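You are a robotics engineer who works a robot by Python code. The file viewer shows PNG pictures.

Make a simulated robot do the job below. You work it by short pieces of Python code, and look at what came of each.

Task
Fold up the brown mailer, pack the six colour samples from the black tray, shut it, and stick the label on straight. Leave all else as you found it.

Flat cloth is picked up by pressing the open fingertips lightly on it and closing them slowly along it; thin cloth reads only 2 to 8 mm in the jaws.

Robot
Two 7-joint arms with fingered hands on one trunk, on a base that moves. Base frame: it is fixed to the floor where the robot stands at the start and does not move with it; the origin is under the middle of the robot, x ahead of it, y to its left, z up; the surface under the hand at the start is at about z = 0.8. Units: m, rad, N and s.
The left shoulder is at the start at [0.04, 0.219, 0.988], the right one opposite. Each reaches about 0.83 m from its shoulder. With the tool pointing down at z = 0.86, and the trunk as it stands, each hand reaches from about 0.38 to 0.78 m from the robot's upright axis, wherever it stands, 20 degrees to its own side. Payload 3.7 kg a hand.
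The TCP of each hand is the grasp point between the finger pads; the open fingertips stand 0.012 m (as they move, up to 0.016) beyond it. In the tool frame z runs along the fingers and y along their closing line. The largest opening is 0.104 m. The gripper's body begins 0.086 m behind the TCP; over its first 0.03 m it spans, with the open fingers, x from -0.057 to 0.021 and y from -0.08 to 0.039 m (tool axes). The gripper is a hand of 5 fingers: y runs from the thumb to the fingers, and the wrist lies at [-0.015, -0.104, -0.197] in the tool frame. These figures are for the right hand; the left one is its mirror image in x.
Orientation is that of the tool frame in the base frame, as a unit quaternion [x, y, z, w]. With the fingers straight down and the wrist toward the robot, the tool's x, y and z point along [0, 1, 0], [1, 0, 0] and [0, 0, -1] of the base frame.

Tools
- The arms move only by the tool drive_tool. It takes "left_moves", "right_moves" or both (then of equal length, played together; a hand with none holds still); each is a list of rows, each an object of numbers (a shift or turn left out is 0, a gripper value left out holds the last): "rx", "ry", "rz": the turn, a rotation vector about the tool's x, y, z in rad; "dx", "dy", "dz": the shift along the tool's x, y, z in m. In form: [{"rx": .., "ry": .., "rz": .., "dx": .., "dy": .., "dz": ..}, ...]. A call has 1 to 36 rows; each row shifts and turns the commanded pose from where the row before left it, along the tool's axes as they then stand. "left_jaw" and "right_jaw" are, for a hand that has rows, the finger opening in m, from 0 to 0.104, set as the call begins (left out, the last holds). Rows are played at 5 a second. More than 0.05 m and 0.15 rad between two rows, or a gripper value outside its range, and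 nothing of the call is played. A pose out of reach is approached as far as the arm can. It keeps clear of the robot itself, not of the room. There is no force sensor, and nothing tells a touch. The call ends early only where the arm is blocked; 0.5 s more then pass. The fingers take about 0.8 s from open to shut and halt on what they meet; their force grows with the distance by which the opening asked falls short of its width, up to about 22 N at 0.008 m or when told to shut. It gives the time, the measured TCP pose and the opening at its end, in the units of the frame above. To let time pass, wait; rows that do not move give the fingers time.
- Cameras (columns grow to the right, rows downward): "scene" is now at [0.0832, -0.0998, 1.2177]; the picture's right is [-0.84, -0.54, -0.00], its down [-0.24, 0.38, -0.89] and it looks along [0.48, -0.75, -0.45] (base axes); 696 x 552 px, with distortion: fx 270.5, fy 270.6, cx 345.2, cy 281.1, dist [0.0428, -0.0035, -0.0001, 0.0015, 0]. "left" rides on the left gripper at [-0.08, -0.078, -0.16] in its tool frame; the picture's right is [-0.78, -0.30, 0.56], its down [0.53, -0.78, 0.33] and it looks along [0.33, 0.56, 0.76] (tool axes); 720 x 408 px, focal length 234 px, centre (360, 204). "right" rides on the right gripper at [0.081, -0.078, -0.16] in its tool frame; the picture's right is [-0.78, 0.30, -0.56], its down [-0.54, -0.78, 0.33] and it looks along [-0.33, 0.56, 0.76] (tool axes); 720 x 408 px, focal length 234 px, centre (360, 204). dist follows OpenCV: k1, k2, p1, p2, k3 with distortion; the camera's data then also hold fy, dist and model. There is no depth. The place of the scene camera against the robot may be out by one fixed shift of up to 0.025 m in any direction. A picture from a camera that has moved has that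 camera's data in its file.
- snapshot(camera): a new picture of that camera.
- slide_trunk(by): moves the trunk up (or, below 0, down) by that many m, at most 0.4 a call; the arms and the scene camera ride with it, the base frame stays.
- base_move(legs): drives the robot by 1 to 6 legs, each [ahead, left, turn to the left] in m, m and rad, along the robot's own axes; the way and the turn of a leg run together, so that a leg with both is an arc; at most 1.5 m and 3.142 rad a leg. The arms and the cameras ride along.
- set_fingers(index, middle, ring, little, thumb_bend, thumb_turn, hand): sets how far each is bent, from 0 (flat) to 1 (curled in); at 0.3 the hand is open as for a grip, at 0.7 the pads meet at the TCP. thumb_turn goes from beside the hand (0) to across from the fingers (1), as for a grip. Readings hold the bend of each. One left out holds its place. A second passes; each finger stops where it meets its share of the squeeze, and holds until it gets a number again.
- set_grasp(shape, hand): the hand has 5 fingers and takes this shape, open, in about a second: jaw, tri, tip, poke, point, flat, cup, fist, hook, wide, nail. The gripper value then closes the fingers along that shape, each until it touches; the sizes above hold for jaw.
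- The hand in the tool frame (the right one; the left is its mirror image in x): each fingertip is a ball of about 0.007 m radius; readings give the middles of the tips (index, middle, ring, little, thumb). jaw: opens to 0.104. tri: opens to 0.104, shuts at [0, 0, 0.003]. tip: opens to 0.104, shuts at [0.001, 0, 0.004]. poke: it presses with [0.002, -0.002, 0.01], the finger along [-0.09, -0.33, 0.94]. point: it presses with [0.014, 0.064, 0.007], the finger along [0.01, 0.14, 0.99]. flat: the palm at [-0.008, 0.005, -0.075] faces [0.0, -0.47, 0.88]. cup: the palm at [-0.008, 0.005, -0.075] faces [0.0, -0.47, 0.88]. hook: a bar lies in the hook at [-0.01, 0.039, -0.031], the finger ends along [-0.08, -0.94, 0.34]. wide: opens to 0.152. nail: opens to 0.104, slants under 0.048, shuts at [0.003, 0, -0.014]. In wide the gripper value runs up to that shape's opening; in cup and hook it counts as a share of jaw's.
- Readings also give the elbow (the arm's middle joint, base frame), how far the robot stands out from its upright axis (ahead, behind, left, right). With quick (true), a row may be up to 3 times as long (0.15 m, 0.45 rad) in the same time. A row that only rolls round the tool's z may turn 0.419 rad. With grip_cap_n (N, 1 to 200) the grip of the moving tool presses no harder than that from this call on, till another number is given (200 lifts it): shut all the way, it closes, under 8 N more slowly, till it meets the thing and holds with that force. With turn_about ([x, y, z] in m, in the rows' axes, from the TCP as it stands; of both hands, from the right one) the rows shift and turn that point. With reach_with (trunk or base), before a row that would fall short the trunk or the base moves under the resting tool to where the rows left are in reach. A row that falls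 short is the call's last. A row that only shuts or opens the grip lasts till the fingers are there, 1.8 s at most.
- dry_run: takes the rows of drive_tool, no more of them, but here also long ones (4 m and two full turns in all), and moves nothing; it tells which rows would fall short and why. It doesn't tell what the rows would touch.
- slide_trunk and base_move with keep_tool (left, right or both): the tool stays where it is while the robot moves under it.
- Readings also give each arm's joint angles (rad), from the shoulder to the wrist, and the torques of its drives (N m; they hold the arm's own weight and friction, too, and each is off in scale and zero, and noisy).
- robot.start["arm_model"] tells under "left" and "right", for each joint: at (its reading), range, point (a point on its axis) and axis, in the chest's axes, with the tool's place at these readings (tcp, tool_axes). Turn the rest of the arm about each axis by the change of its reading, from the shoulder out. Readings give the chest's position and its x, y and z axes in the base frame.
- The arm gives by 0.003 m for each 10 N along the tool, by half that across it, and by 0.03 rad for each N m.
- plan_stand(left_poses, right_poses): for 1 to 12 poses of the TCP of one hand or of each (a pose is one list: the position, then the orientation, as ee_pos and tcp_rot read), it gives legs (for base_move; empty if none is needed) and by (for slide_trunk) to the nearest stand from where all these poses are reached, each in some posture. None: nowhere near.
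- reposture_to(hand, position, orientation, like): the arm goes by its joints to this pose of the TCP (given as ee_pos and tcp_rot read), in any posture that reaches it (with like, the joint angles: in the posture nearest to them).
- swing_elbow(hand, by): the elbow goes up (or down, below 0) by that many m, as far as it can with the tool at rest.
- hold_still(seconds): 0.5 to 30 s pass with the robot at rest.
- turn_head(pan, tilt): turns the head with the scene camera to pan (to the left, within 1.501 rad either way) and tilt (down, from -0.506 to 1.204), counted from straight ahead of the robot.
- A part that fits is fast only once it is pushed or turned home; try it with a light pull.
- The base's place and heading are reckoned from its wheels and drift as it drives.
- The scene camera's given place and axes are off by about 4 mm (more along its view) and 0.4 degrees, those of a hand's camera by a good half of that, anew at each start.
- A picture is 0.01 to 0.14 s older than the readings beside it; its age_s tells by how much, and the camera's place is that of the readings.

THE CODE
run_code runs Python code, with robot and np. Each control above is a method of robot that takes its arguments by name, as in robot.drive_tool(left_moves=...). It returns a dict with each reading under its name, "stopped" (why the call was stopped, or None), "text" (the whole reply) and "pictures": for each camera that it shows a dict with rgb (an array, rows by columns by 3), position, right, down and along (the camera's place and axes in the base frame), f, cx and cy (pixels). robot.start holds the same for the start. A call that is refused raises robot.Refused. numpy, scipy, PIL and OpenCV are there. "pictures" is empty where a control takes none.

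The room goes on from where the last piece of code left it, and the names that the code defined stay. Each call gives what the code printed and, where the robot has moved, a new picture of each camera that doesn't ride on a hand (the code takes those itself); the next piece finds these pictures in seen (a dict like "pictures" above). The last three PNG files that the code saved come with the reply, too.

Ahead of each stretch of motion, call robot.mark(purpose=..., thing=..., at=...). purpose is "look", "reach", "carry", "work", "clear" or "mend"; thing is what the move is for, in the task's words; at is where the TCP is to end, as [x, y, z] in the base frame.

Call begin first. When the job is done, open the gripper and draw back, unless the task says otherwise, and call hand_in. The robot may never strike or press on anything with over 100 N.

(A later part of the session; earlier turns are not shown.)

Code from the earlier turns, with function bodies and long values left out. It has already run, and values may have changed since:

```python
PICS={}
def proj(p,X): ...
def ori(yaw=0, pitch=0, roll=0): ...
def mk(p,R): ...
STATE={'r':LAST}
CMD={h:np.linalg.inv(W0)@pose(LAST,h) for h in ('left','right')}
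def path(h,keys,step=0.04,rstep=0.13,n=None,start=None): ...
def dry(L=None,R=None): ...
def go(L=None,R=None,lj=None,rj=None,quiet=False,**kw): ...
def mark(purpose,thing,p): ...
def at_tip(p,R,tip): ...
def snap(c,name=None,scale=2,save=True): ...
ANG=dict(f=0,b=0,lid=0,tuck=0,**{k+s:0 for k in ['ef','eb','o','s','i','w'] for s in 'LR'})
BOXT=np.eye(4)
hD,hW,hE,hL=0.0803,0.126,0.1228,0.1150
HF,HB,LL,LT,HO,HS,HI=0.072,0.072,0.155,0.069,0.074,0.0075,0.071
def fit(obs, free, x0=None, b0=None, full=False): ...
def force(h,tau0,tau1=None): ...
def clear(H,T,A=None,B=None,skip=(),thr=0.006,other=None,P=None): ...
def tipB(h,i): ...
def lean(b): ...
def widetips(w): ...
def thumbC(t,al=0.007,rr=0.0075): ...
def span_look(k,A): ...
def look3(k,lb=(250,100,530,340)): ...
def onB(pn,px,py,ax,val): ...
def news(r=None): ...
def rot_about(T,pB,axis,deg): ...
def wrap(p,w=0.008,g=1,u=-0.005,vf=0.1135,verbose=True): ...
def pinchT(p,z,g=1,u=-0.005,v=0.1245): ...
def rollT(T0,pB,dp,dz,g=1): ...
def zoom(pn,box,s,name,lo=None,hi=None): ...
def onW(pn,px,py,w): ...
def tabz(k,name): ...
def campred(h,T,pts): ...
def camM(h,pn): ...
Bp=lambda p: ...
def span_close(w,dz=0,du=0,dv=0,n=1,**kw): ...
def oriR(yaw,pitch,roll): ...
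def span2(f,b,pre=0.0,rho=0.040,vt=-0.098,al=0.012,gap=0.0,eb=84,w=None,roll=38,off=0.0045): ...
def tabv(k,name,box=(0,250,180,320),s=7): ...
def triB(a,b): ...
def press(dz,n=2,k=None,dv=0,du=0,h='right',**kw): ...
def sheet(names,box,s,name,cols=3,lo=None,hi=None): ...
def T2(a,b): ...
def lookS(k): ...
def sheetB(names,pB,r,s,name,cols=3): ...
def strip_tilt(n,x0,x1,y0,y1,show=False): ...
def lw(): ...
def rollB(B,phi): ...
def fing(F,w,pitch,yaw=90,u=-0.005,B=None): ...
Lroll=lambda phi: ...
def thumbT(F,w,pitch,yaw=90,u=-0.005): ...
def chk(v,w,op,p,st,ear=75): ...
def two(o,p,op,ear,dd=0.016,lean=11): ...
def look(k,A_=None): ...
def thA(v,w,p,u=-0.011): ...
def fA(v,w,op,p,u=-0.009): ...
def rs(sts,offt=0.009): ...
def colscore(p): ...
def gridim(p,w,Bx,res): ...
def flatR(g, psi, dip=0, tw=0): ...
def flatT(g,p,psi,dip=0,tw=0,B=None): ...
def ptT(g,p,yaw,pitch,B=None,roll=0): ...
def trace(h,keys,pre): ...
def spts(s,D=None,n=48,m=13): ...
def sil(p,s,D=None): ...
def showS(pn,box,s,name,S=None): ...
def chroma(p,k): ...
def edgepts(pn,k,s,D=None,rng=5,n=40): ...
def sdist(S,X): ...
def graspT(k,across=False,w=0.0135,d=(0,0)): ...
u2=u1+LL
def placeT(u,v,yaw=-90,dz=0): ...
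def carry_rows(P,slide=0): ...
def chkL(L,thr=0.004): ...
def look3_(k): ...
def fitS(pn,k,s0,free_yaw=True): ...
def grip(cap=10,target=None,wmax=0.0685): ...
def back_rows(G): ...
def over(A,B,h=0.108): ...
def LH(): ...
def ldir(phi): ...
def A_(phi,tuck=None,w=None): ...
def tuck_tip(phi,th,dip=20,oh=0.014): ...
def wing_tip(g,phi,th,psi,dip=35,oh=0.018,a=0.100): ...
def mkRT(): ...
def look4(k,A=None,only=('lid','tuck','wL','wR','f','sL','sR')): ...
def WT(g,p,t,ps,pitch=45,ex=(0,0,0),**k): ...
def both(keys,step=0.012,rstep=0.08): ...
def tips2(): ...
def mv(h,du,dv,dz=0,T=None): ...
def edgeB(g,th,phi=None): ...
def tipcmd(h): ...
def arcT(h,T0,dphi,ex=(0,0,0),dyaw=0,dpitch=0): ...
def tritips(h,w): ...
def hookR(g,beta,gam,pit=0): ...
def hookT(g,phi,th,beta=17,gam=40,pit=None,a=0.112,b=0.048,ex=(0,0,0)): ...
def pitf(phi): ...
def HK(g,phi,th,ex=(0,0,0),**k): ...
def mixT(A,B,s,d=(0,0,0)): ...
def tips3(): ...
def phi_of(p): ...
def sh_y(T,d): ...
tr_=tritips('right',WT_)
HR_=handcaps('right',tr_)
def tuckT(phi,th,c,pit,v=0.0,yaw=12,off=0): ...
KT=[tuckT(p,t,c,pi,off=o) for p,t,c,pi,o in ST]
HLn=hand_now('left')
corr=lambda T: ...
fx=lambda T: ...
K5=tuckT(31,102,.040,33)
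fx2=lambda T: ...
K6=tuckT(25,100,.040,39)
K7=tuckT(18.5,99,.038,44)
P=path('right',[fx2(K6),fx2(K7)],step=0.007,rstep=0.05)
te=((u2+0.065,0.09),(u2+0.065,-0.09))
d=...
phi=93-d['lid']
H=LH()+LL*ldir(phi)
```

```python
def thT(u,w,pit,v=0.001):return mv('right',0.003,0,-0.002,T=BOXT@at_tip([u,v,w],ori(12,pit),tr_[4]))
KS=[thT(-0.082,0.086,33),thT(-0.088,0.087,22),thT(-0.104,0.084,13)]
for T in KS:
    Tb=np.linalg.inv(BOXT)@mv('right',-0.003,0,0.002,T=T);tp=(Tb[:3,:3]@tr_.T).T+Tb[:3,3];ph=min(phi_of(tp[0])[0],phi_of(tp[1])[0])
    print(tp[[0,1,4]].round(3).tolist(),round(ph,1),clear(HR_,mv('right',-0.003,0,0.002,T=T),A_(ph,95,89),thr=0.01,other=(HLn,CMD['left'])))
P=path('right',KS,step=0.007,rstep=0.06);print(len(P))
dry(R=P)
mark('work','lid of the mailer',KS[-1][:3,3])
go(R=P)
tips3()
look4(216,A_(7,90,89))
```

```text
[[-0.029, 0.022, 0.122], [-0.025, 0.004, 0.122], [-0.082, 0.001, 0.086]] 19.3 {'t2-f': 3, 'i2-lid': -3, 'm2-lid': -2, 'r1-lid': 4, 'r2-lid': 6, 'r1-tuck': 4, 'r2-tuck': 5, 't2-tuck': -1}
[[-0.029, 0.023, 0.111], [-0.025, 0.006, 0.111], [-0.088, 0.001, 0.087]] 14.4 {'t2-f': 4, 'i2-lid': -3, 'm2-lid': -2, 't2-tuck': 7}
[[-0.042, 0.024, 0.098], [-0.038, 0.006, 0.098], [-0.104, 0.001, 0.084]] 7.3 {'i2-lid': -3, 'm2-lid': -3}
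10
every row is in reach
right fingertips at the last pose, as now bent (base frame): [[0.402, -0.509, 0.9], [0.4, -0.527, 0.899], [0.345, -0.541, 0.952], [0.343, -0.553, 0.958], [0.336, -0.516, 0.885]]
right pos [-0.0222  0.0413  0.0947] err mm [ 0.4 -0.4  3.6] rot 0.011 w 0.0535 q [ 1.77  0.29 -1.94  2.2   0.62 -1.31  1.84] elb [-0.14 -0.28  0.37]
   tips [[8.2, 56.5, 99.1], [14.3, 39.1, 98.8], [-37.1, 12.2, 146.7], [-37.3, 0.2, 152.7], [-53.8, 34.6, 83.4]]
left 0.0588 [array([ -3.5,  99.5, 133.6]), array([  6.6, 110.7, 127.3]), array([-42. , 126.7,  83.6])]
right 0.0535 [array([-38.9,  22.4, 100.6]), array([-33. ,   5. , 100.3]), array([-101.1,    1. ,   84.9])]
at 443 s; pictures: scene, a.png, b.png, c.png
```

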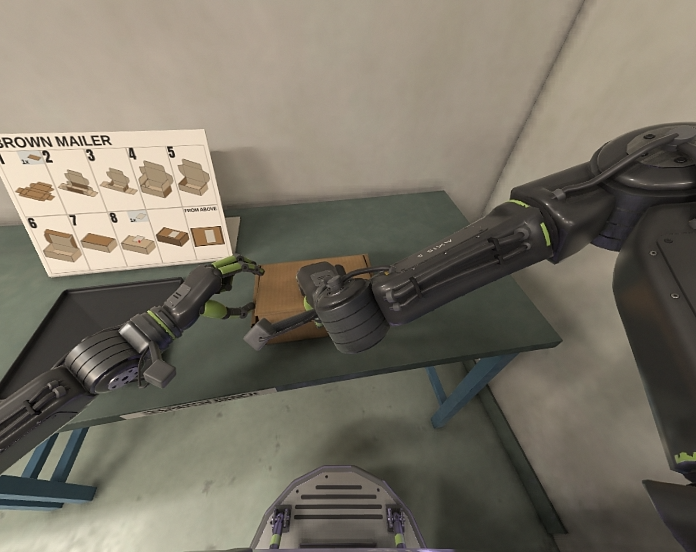

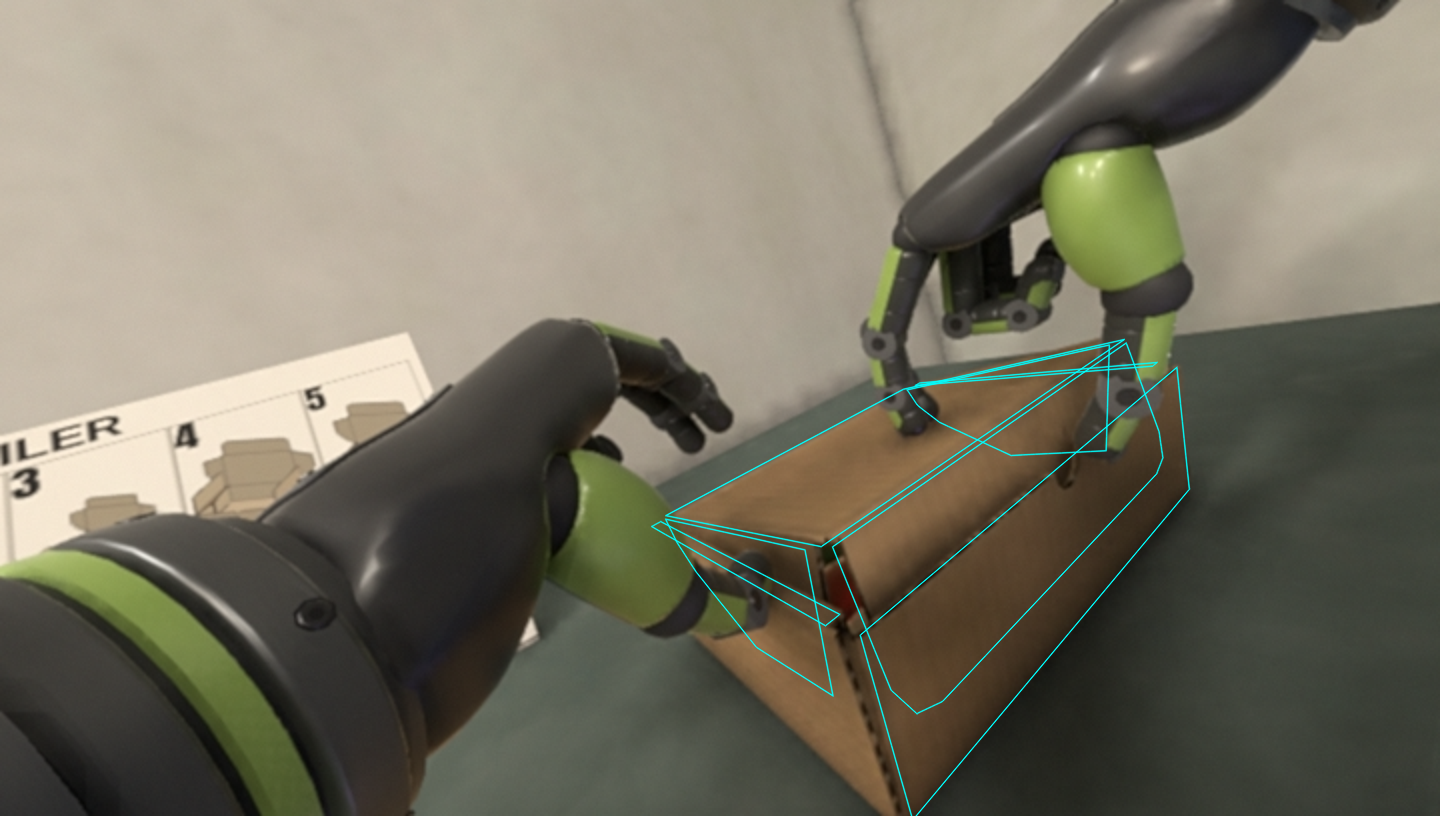

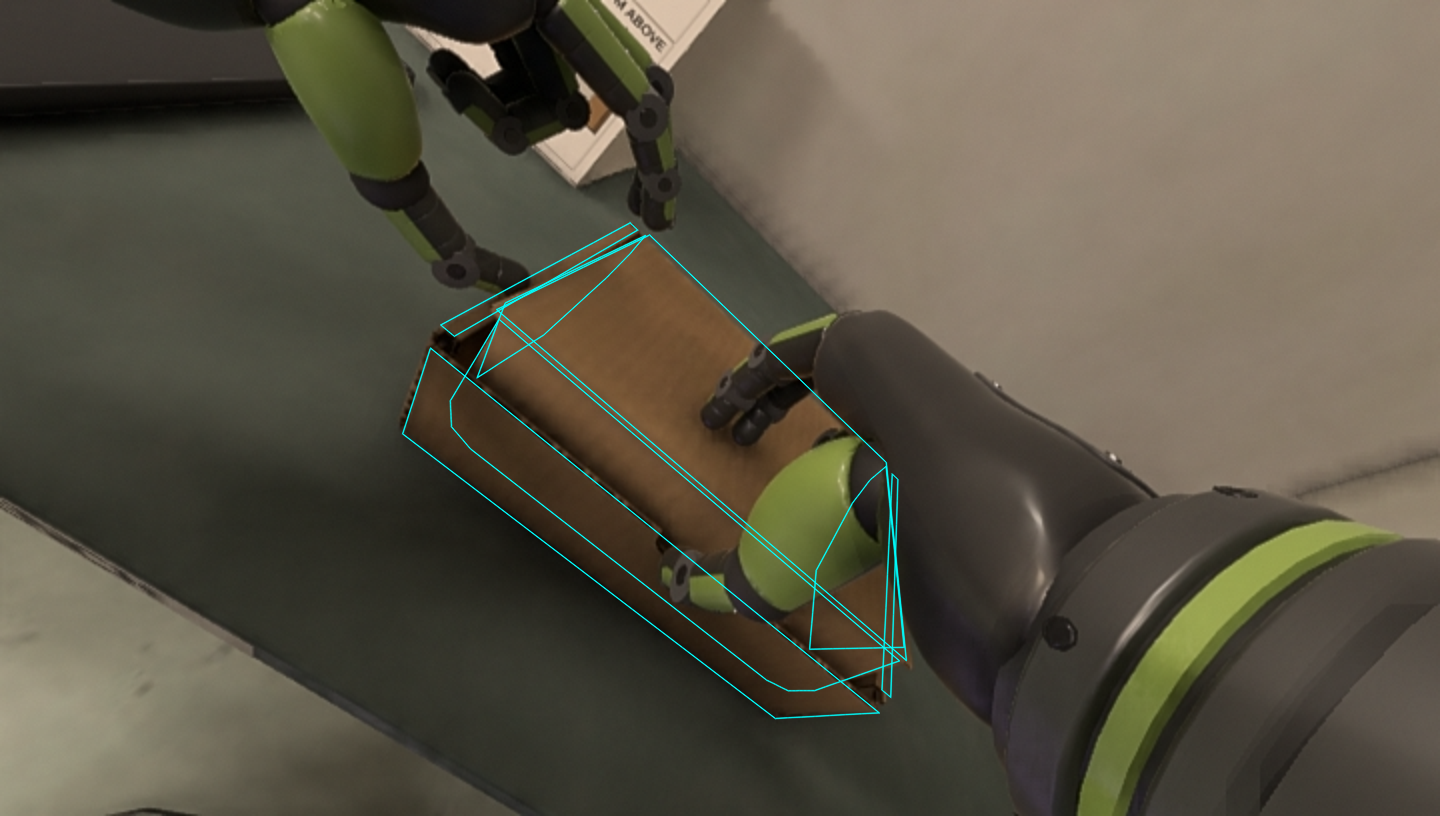

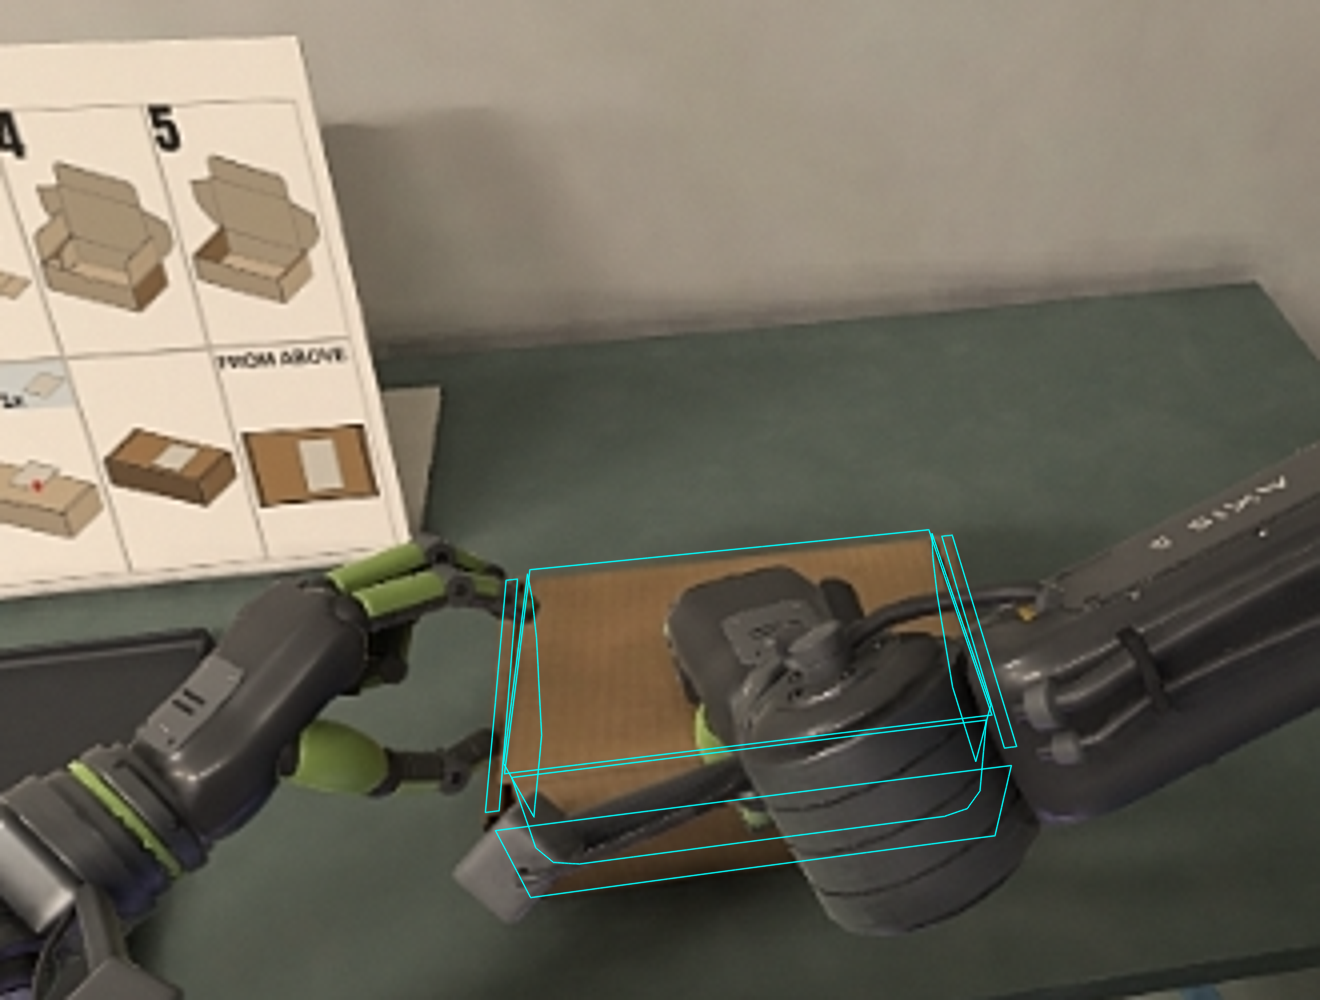

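```python
tau0=list(STATE['r']['right_joint torques'])
K=mv('right',-0.006,0,-0.019)
mark('work','lid of the mailer',K[:3,3])
go(R=path('right',[K],step=0.005))
tips3();print(force('right',tau0).round(1))
look4(217,A_(0,90,89))
```

```text
right pos [-0.029   0.0419  0.0748] err mm [-0.5  0.3  2.7] rot 0.007 w 0.0517 q [ 1.72  0.27 -1.97  2.21  0.55 -1.34  1.87] elb [-0.13 -0.27  0.35]
   tips [[1.4, 57.2, 79.1], [4.2, 39.3, 79.2], [-42.4, 13.5, 126.7], [-43.2, 2.0, 133.0], [-60.7, 35.2, 63.5]]
left 0.0588 [array([ -4. ,  99.5, 133.9]), array([  6.1, 110.7, 127.6]), array([-42.5, 126.6,  83.9])]
right 0.0517 [array([-45.8,  23.2,  80.6]), array([-43.1,   5.3,  80.7]), array([-108. ,    1.5,   65. ])]
[ 1.6  0.7 -0.1]
at 444 s; pictures: scene, a.png, b.png, c.png
```

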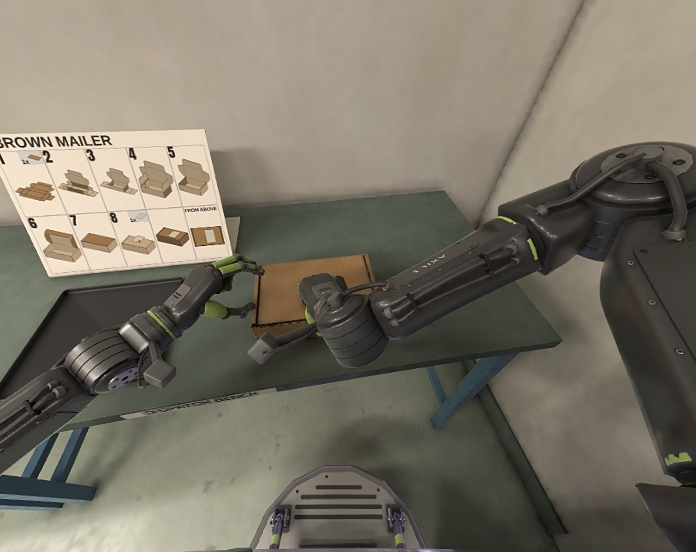

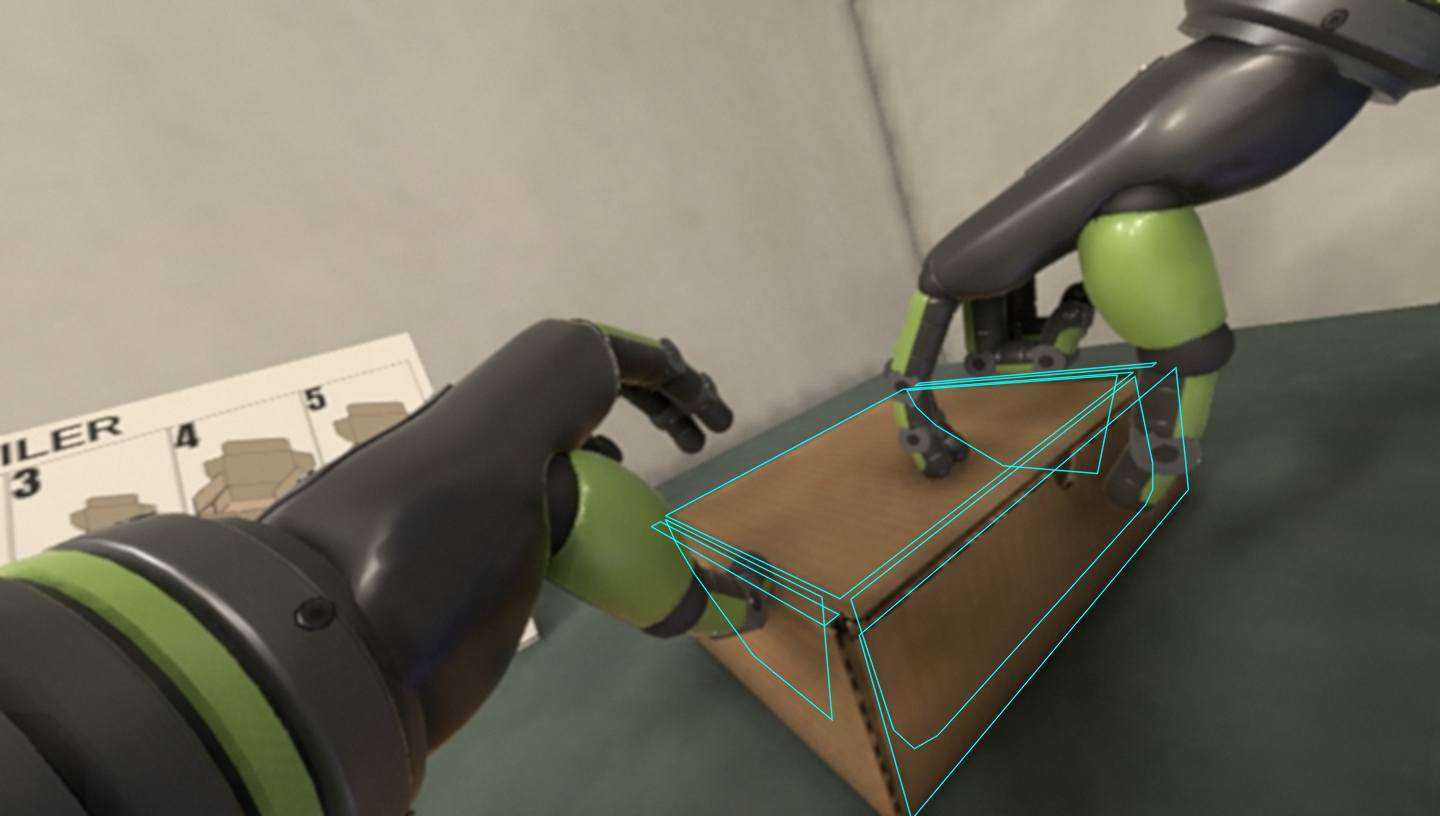

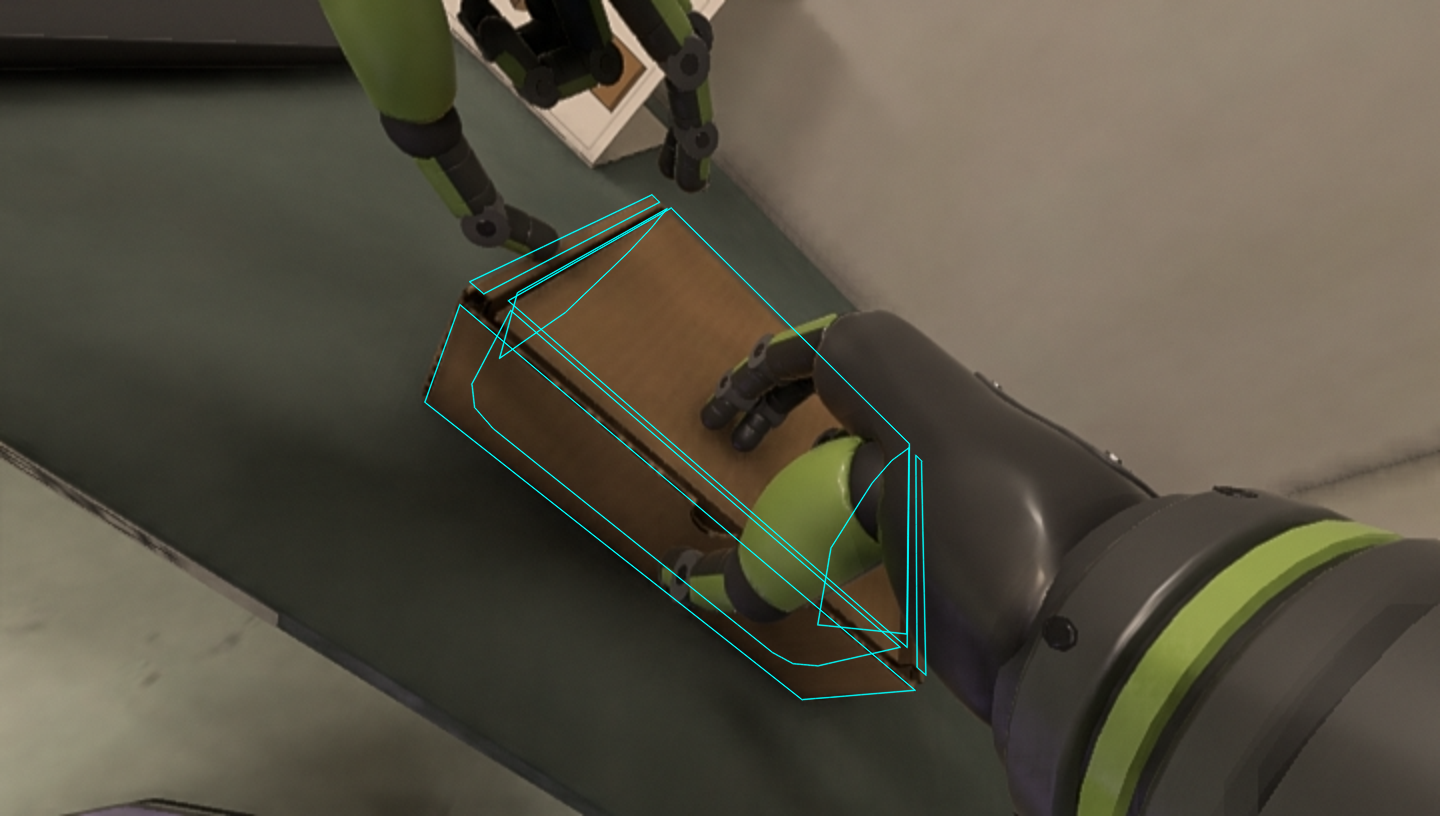

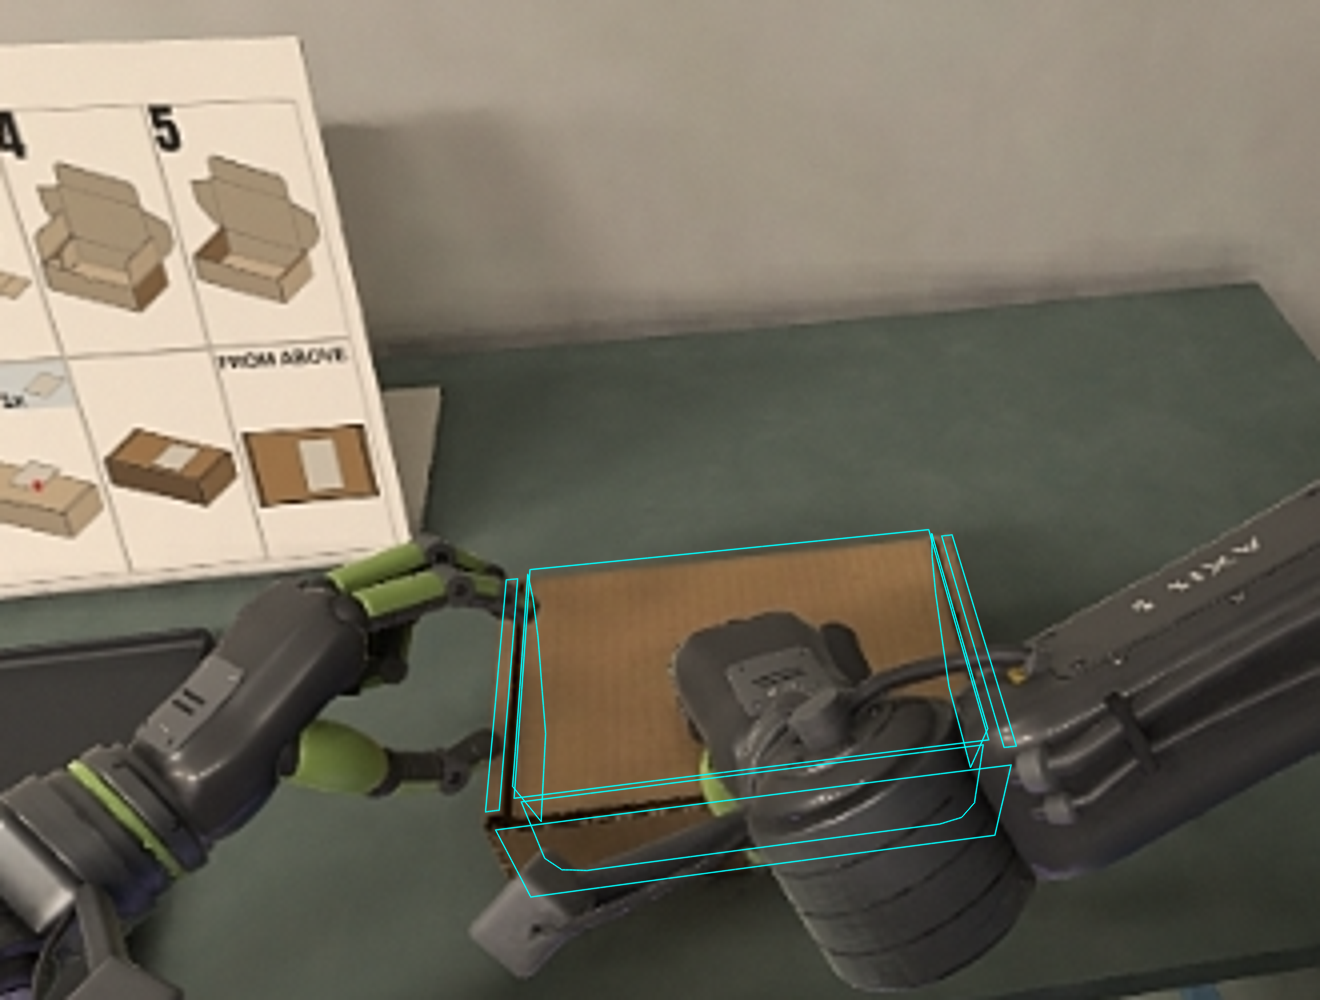

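```python
tau0=list(STATE['r']['right_joint torques'])
K=mv('right',0,0,-0.004)
mark('work','lid of the mailer',K[:3,3])
go(R=path('right',[K],step=0.002))
tips3();print(force('right',tau0).round(1))
snap('left','l218',save=False);snap('right','r218',save=False)
zoom('l218',(310,160,620,410),4,'a');zoom('r218',(190,80,490,380),4,'b')
```

```text
right pos [-0.029   0.0424  0.0745] err mm [-0.5  0.8  6.4] rot 0.02 w 0.0517 q [ 1.73  0.27 -1.99  2.21  0.54 -1.33  1.88] elb [-0.13 -0.27  0.35]
   tips [[1.3, 57.6, 79.2], [4.1, 39.7, 79.3], [-43.2, 14.0, 126.1], [-44.1, 2.4, 132.4], [-60.6, 35.8, 62.8]]
left 0.0611 [array([ -3.2,  99.3, 134.5]), array([  6.9, 110.4, 128.2]), array([-41.5, 128.4,  82.3])]
right 0.0517 [array([-45.9,  23.6,  80.7]), array([-43.2,   5.7,  80.8]), array([-107.9,    2.2,   64.3])]
[ 0.4  0.4 -4.2]
at 445 s; pictures: scene, a.png, b.png
```

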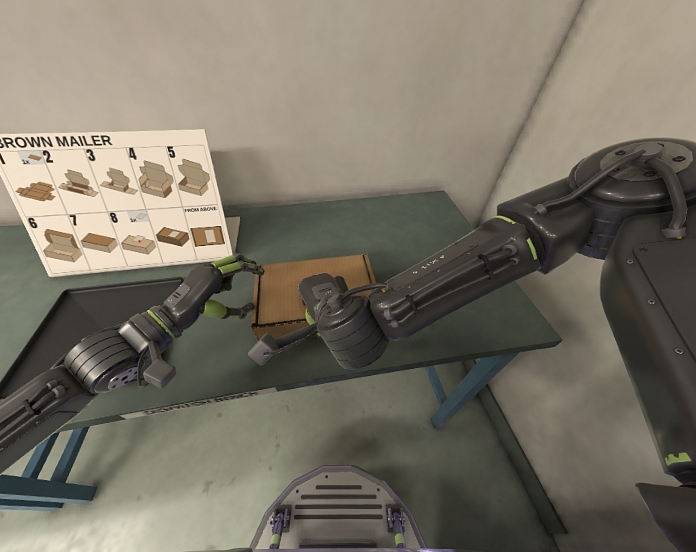

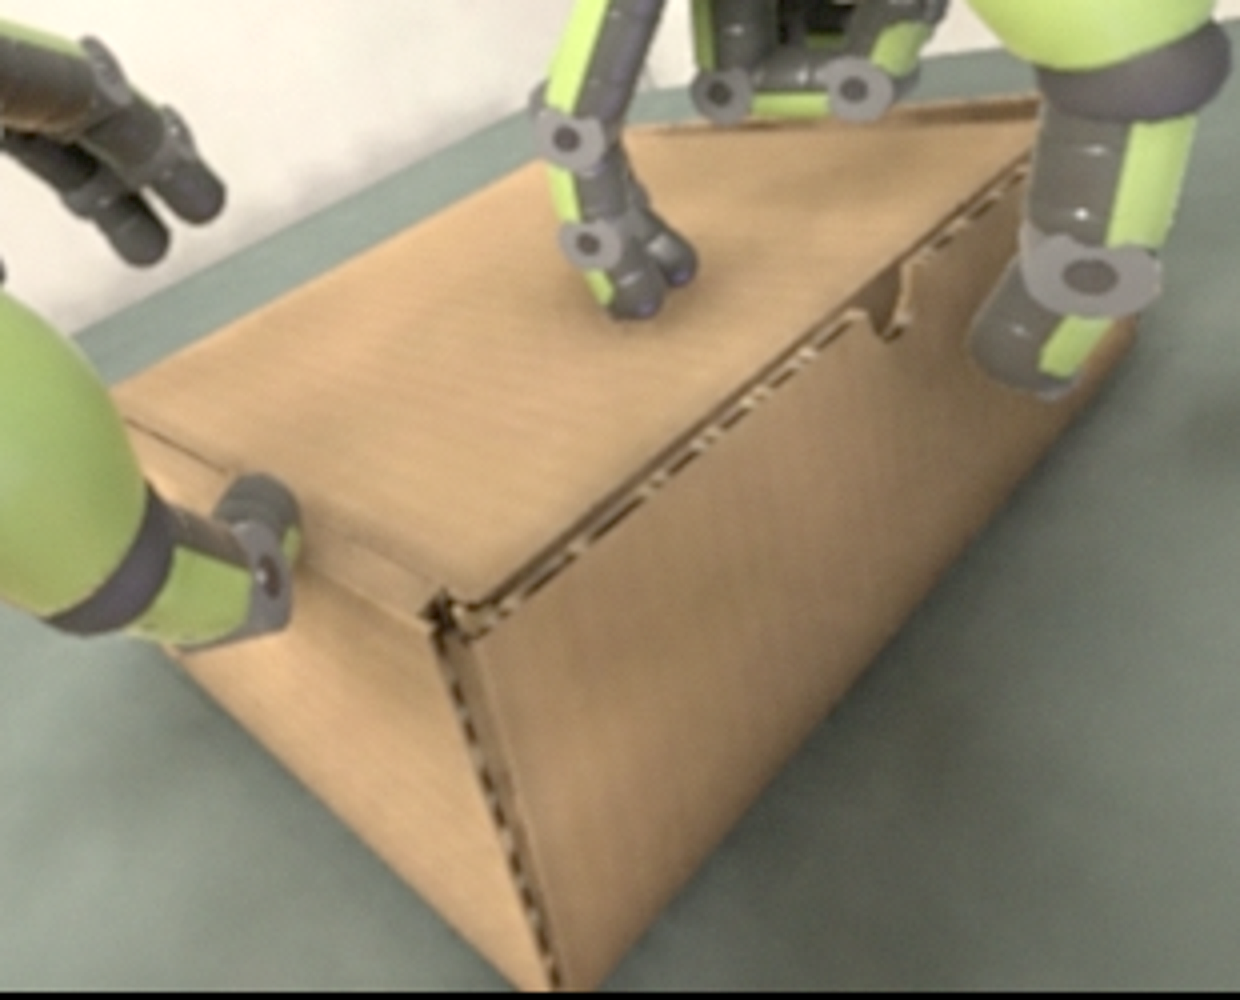

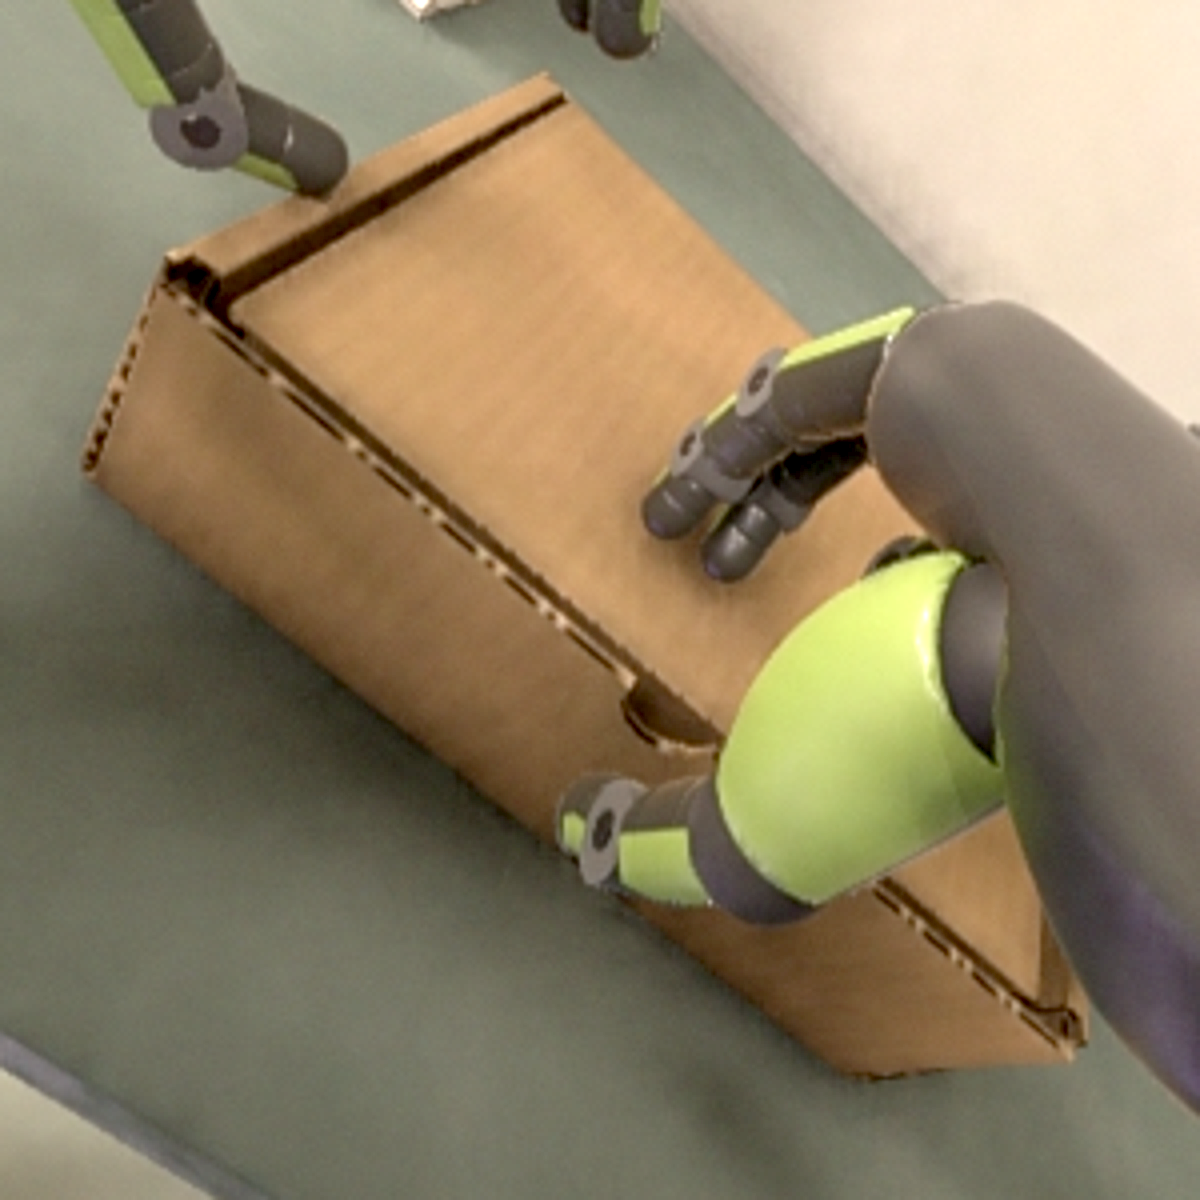

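```python
L1=mv('left',0,0.004,0.015);L2=mv('left',-0.01,0.07,0.06)
R1=mv('right',-0.002,0,0.025);R2=mk([0.0,-0.13,0.17],ori(20,25))
PL=path('left',[L1,L2],step=0.02,n=7);PR=path('right',[R1,R2],step=0.03,n=7)
dry(PL,PR)
mark('clear','mailer',R2[:3,3])
go(PL,PR)
ANG['b']=89;ANG['lid']=91;ANG['tuck']=90;ANG['f']=88
look4(219,only=('lid','f','sL','sR'))
```

```text
every row is in reach
left fingertips at the last pose, as now bent (base frame): [[0.46, -0.372, 0.99], [0.473, -0.364, 0.984], [0.451, -0.292, 0.986], [0.458, -0.282, 0.985], [0.429, -0.335, 0.938]]
right fingertips at the last pose, as now bent (base frame): [[0.375, -0.677, 0.985], [0.377, -0.695, 0.985], [0.318, -0.717, 1.021], [0.315, -0.728, 1.027], [0.315, -0.692, 0.957]]
left pos [0.014  0.2228 0.1626] err mm [-2.   1.3 -0.6] rot 0.006 w 0.0548 q [-0.62  1.32  0.29  2.26  0.75  0.09  0.75] elb [-0.35  0.58  0.24]
   tips [[31.4, 204.3, 188.4], [41.4, 215.6, 182.1], [3.4, 279.5, 183.8], [7.0, 291.2, 183.3], [-6.0, 230.2, 134.8]]
right pos [-0.0013 -0.1304  0.1721] err mm [-1.3 -0.4  2.1] rot 0.004 w 0.0522 q [ 1.94  1.07 -2.02  2.37  0.52 -0.77  1.35] elb [-0.31 -0.45  0.37]
   tips [[25.3, -111.7, 182.9], [31.2, -128.3, 182.3], [-20.3, -163.6, 219.2], [-20.6, -175.5, 224.8], [-29.0, -140.4, 154.6]]
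at 450 s; pictures: scene, a.png, b.png, c.png
```

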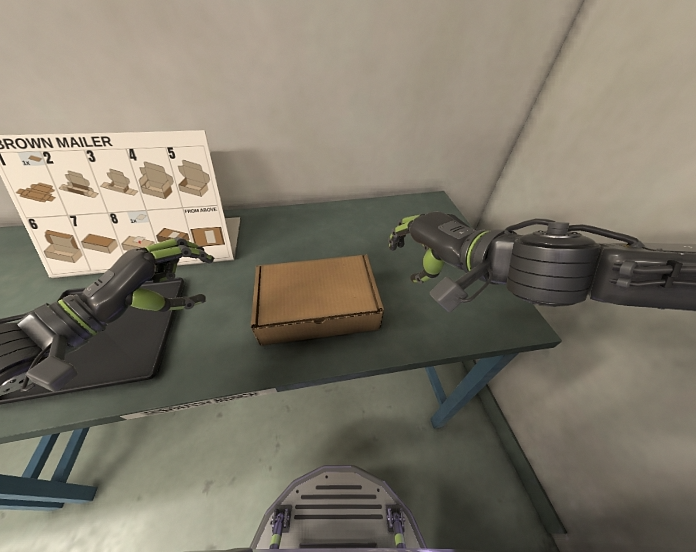

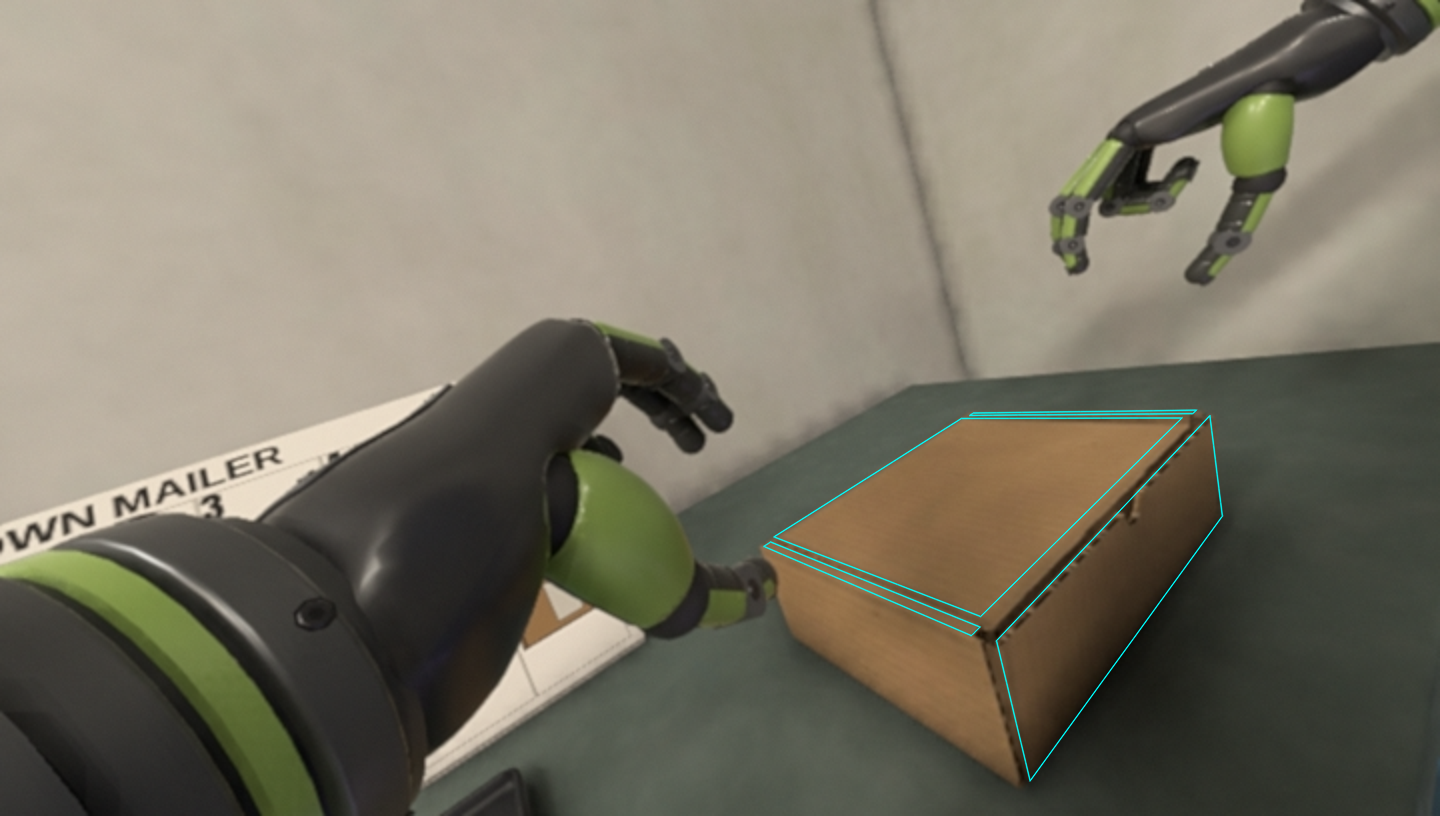

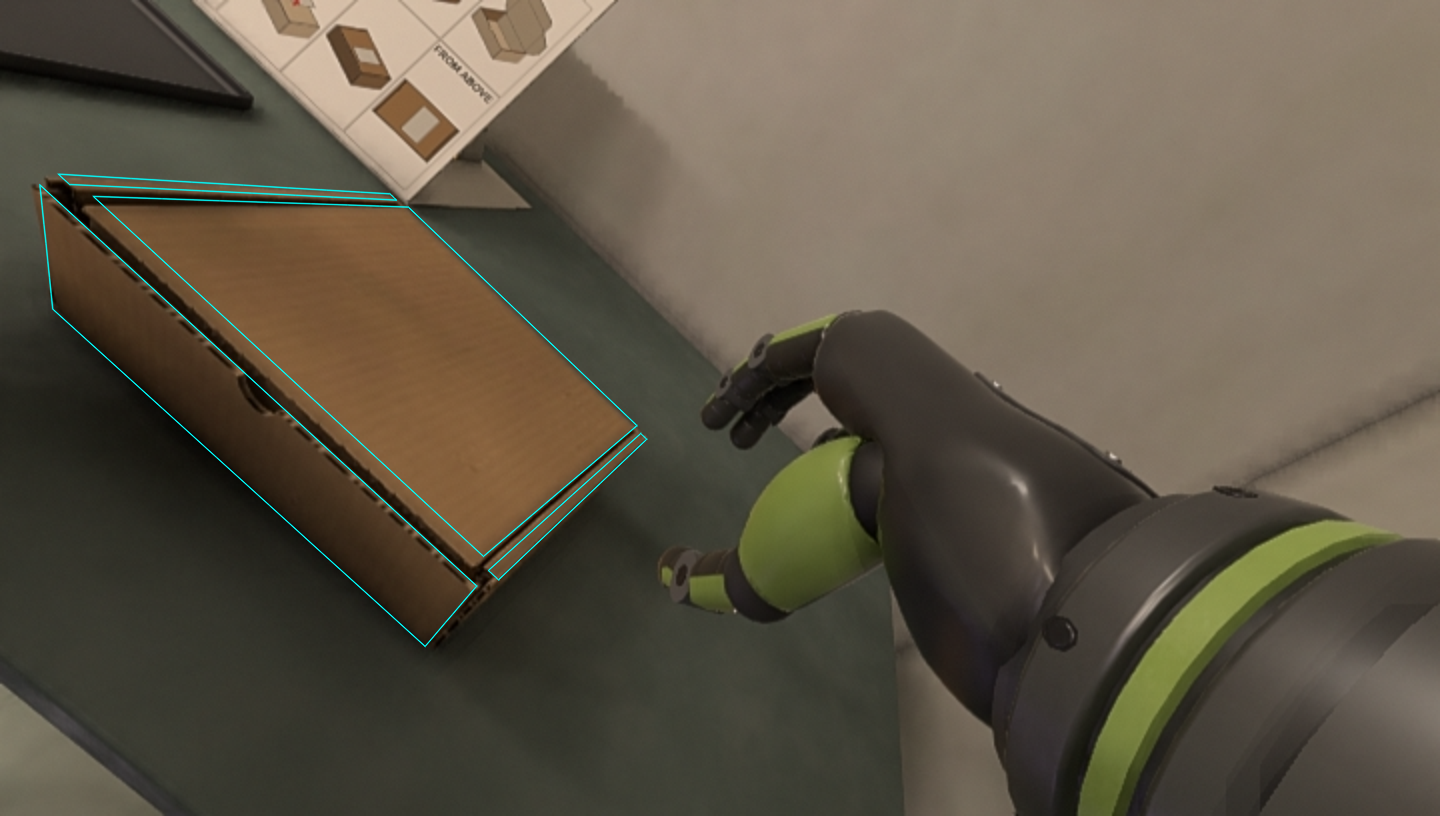

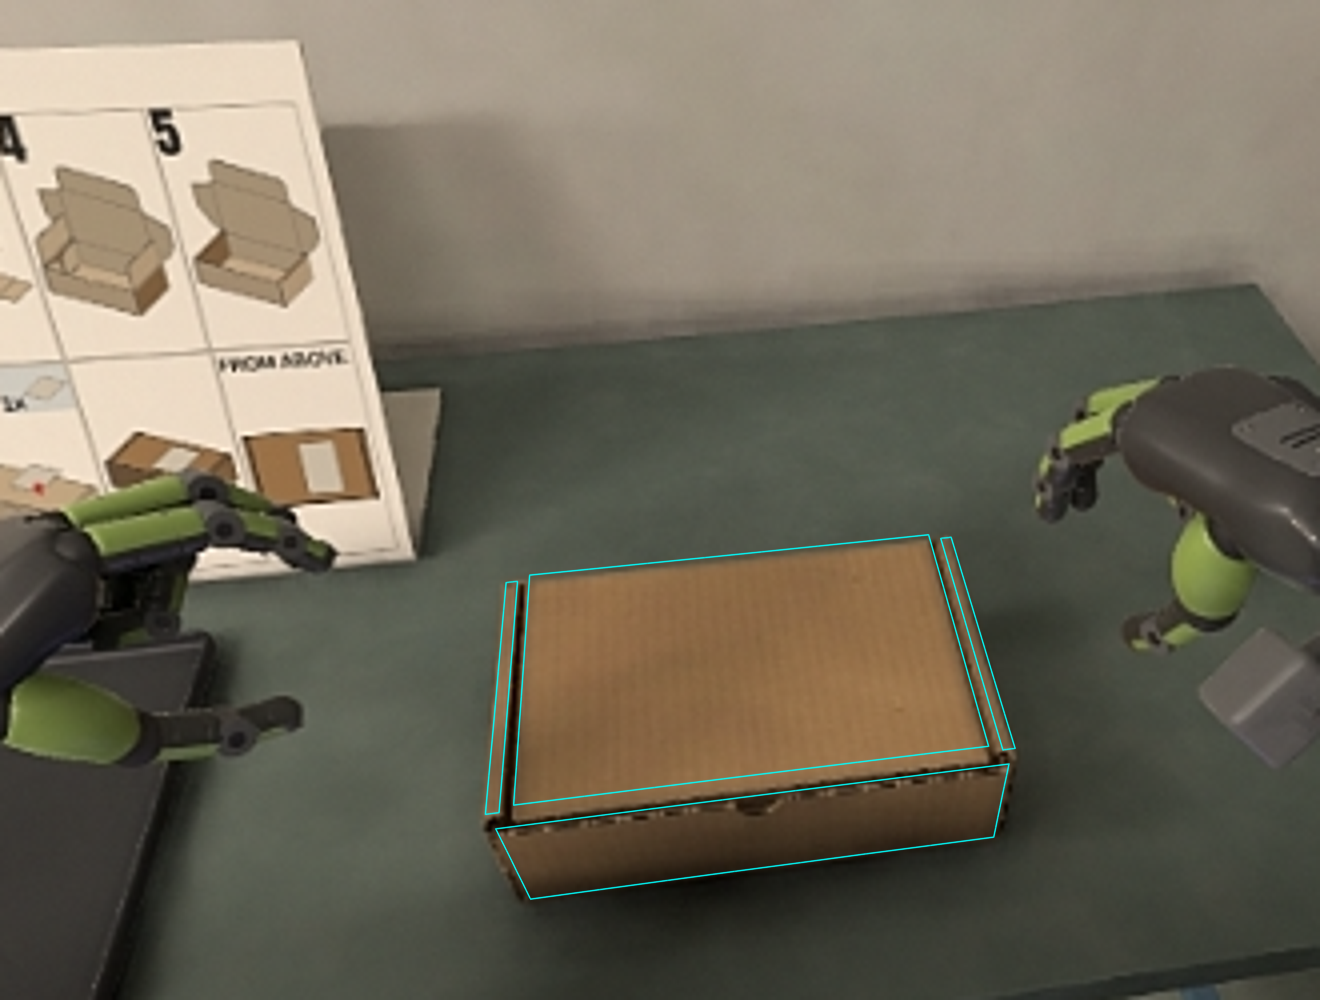

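```python
X=np.array([0.78,0.33,0.84]);c=[]
for n,p in PICS.items():
    d=X-p['position'];z=d@p['along']
    if z<0.1 or np.linalg.norm(d)/z>2.0:continue
    u,v=proj(p,X)[0];h,w=p['rgb'].shape[:2]
    if 15<u<w-15 and 15<v<h-15:c.append((round(float(np.linalg.norm(d)),2),n,int(u),int(v)))
c.sort();print(len(c),c[:40]);print([x for x in c if x[1][0]=='s'])
print(STATE['r']['text'])
```

```text
63 [(0.51, 'l193', 118, 367), (0.55, 'l191', 122, 328), (0.61, 'l0', 230, 223), (0.7, 'l180', 69, 390), (0.7, 'l181', 69, 390), (0.82, 's2', 404, 295), (0.85, 's1', 122, 325), (1.08, 'l12', 53, 384), (1.09, 'l3', 169, 343), (1.09, 'r173', 506, 44), (1.09, 'r174', 506, 44), (1.09, 'r175', 512, 37), (1.09, 'r177', 512, 39), (1.11, 'r11', 499, 21), (1.11, 'r171', 441, 103), (1.11, 'r172', 468, 78), (1.12, 'r170', 421, 124), (1.14, 'r168', 400, 146), (1.14, 'r169', 400, 146), (1.14, 'r46', 327, 48), (1.15, 'r207', 150, 116), (1.16, 'r164', 497, 43), (1.16, 'r165', 498, 43), (1.16, 'r167', 330, 237), (1.17, 'r208', 130, 121), (1.17, 'r209', 128, 124), (1.18, 'r210', 123, 125), (1.18, 'r211', 123, 125), (1.2, 'r47', 411, 18), (1.2, 'r49', 438, 21), (1.21, 'r100', 445, 27), (1.21, 'r206', 141, 114), (1.21, 'r50', 439, 20), (1.21, 'r51', 441, 22), (1.21, 'r52', 441, 24), (1.21, 'r53', 441, 24), (1.21, 'r54', 445, 27), (1.21, 'r55', 446, 28), (1.21, 'r56', 446, 28), (1.21, 'r57', 446, 28)]
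[(0.82, 's2', 404, 295), (0.85, 's1', 122, 325)]
clock: 450.2
left_ee_pos: [0.4476, -0.3493, 0.9646]
left_tcp_rot: [0.844, 0.303, -0.017, 0.442]
left_gripper_width: 0.0548
left_shape: tri
left_bend: [0.49, 0.49, 0.95, 0.96, 0.49, 1.0]
left_fingertips: [[-0.0085, 0.035, 0.004], [0.0077, 0.0333, 0.0044], [0.0252, -0.007, -0.0556], [0.0358, -0.0085, -0.0617], [-0.0001, -0.0348, 0.0036]]
left_joint angles: [-0.618, 1.323, 0.291, 2.264, 0.747, 0.091, 0.747]
left_joint torques: [6.51, 5.67, 4.59, 4.67, -0.01, 1.16, 0.01]
left_elbow: [0.1849, 0.0867, 1.0469]
right_ee_pos: [0.3466, -0.6881, 0.9741]
right_tcp_rot: [0.655, 0.724, 0.159, 0.145]
right_gripper_width: 0.0522
right_shape: tri
right_bend: [0.5, 0.5, 0.95, 0.96, 0.5, 1.0]
right_fingertips: [[0.0086, 0.033, 0.0034], [-0.009, 0.0327, 0.0039], [-0.0249, -0.0066, -0.0549], [-0.036, -0.0082, -0.0618], [0.0, -0.0341, 0.0035]]
right_joint angles: [1.941, 1.072, -2.021, 2.37, 0.525, -0.768, 1.354]
right_joint torques: [10.45, -2.17, 7.38, 0.64, -0.85, 0.29, -0.23]
right_elbow: [-0.0312, -0.9244, 1.1692]
left joints allow a turn about the tool's z of: [4.538, -0.698]
right joints allow a turn about the tool's z of: [1.92, -0.524]
trunk travel left (down, up): [-0.355, 0.116]
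robot x, y, heading: [-0.028, -0.3972, -0.397]
stands out: [0.508, 0.372, 0.603, 0.557]
chest position: [-0.0281, -0.3979, 1.1177]
chest axes: [[0.9242, -0.3819, -0.0005], [0.3819, 0.9242, -0.0005], [0.0006, 0.0002, 1.0]]
head pan, tilt: [0.002, 0.85]
at 450 s; pictures: none, as the robot has not moved
```

```python
zoom('l193',(40,300,200,408),7,'a');zoom('l0',(170,180,290,270),9,'b');zoom('s2',(330,240,480,350),8,'c')
```

```text
at 450 s; pictures: a.png, b.png, c.png
```

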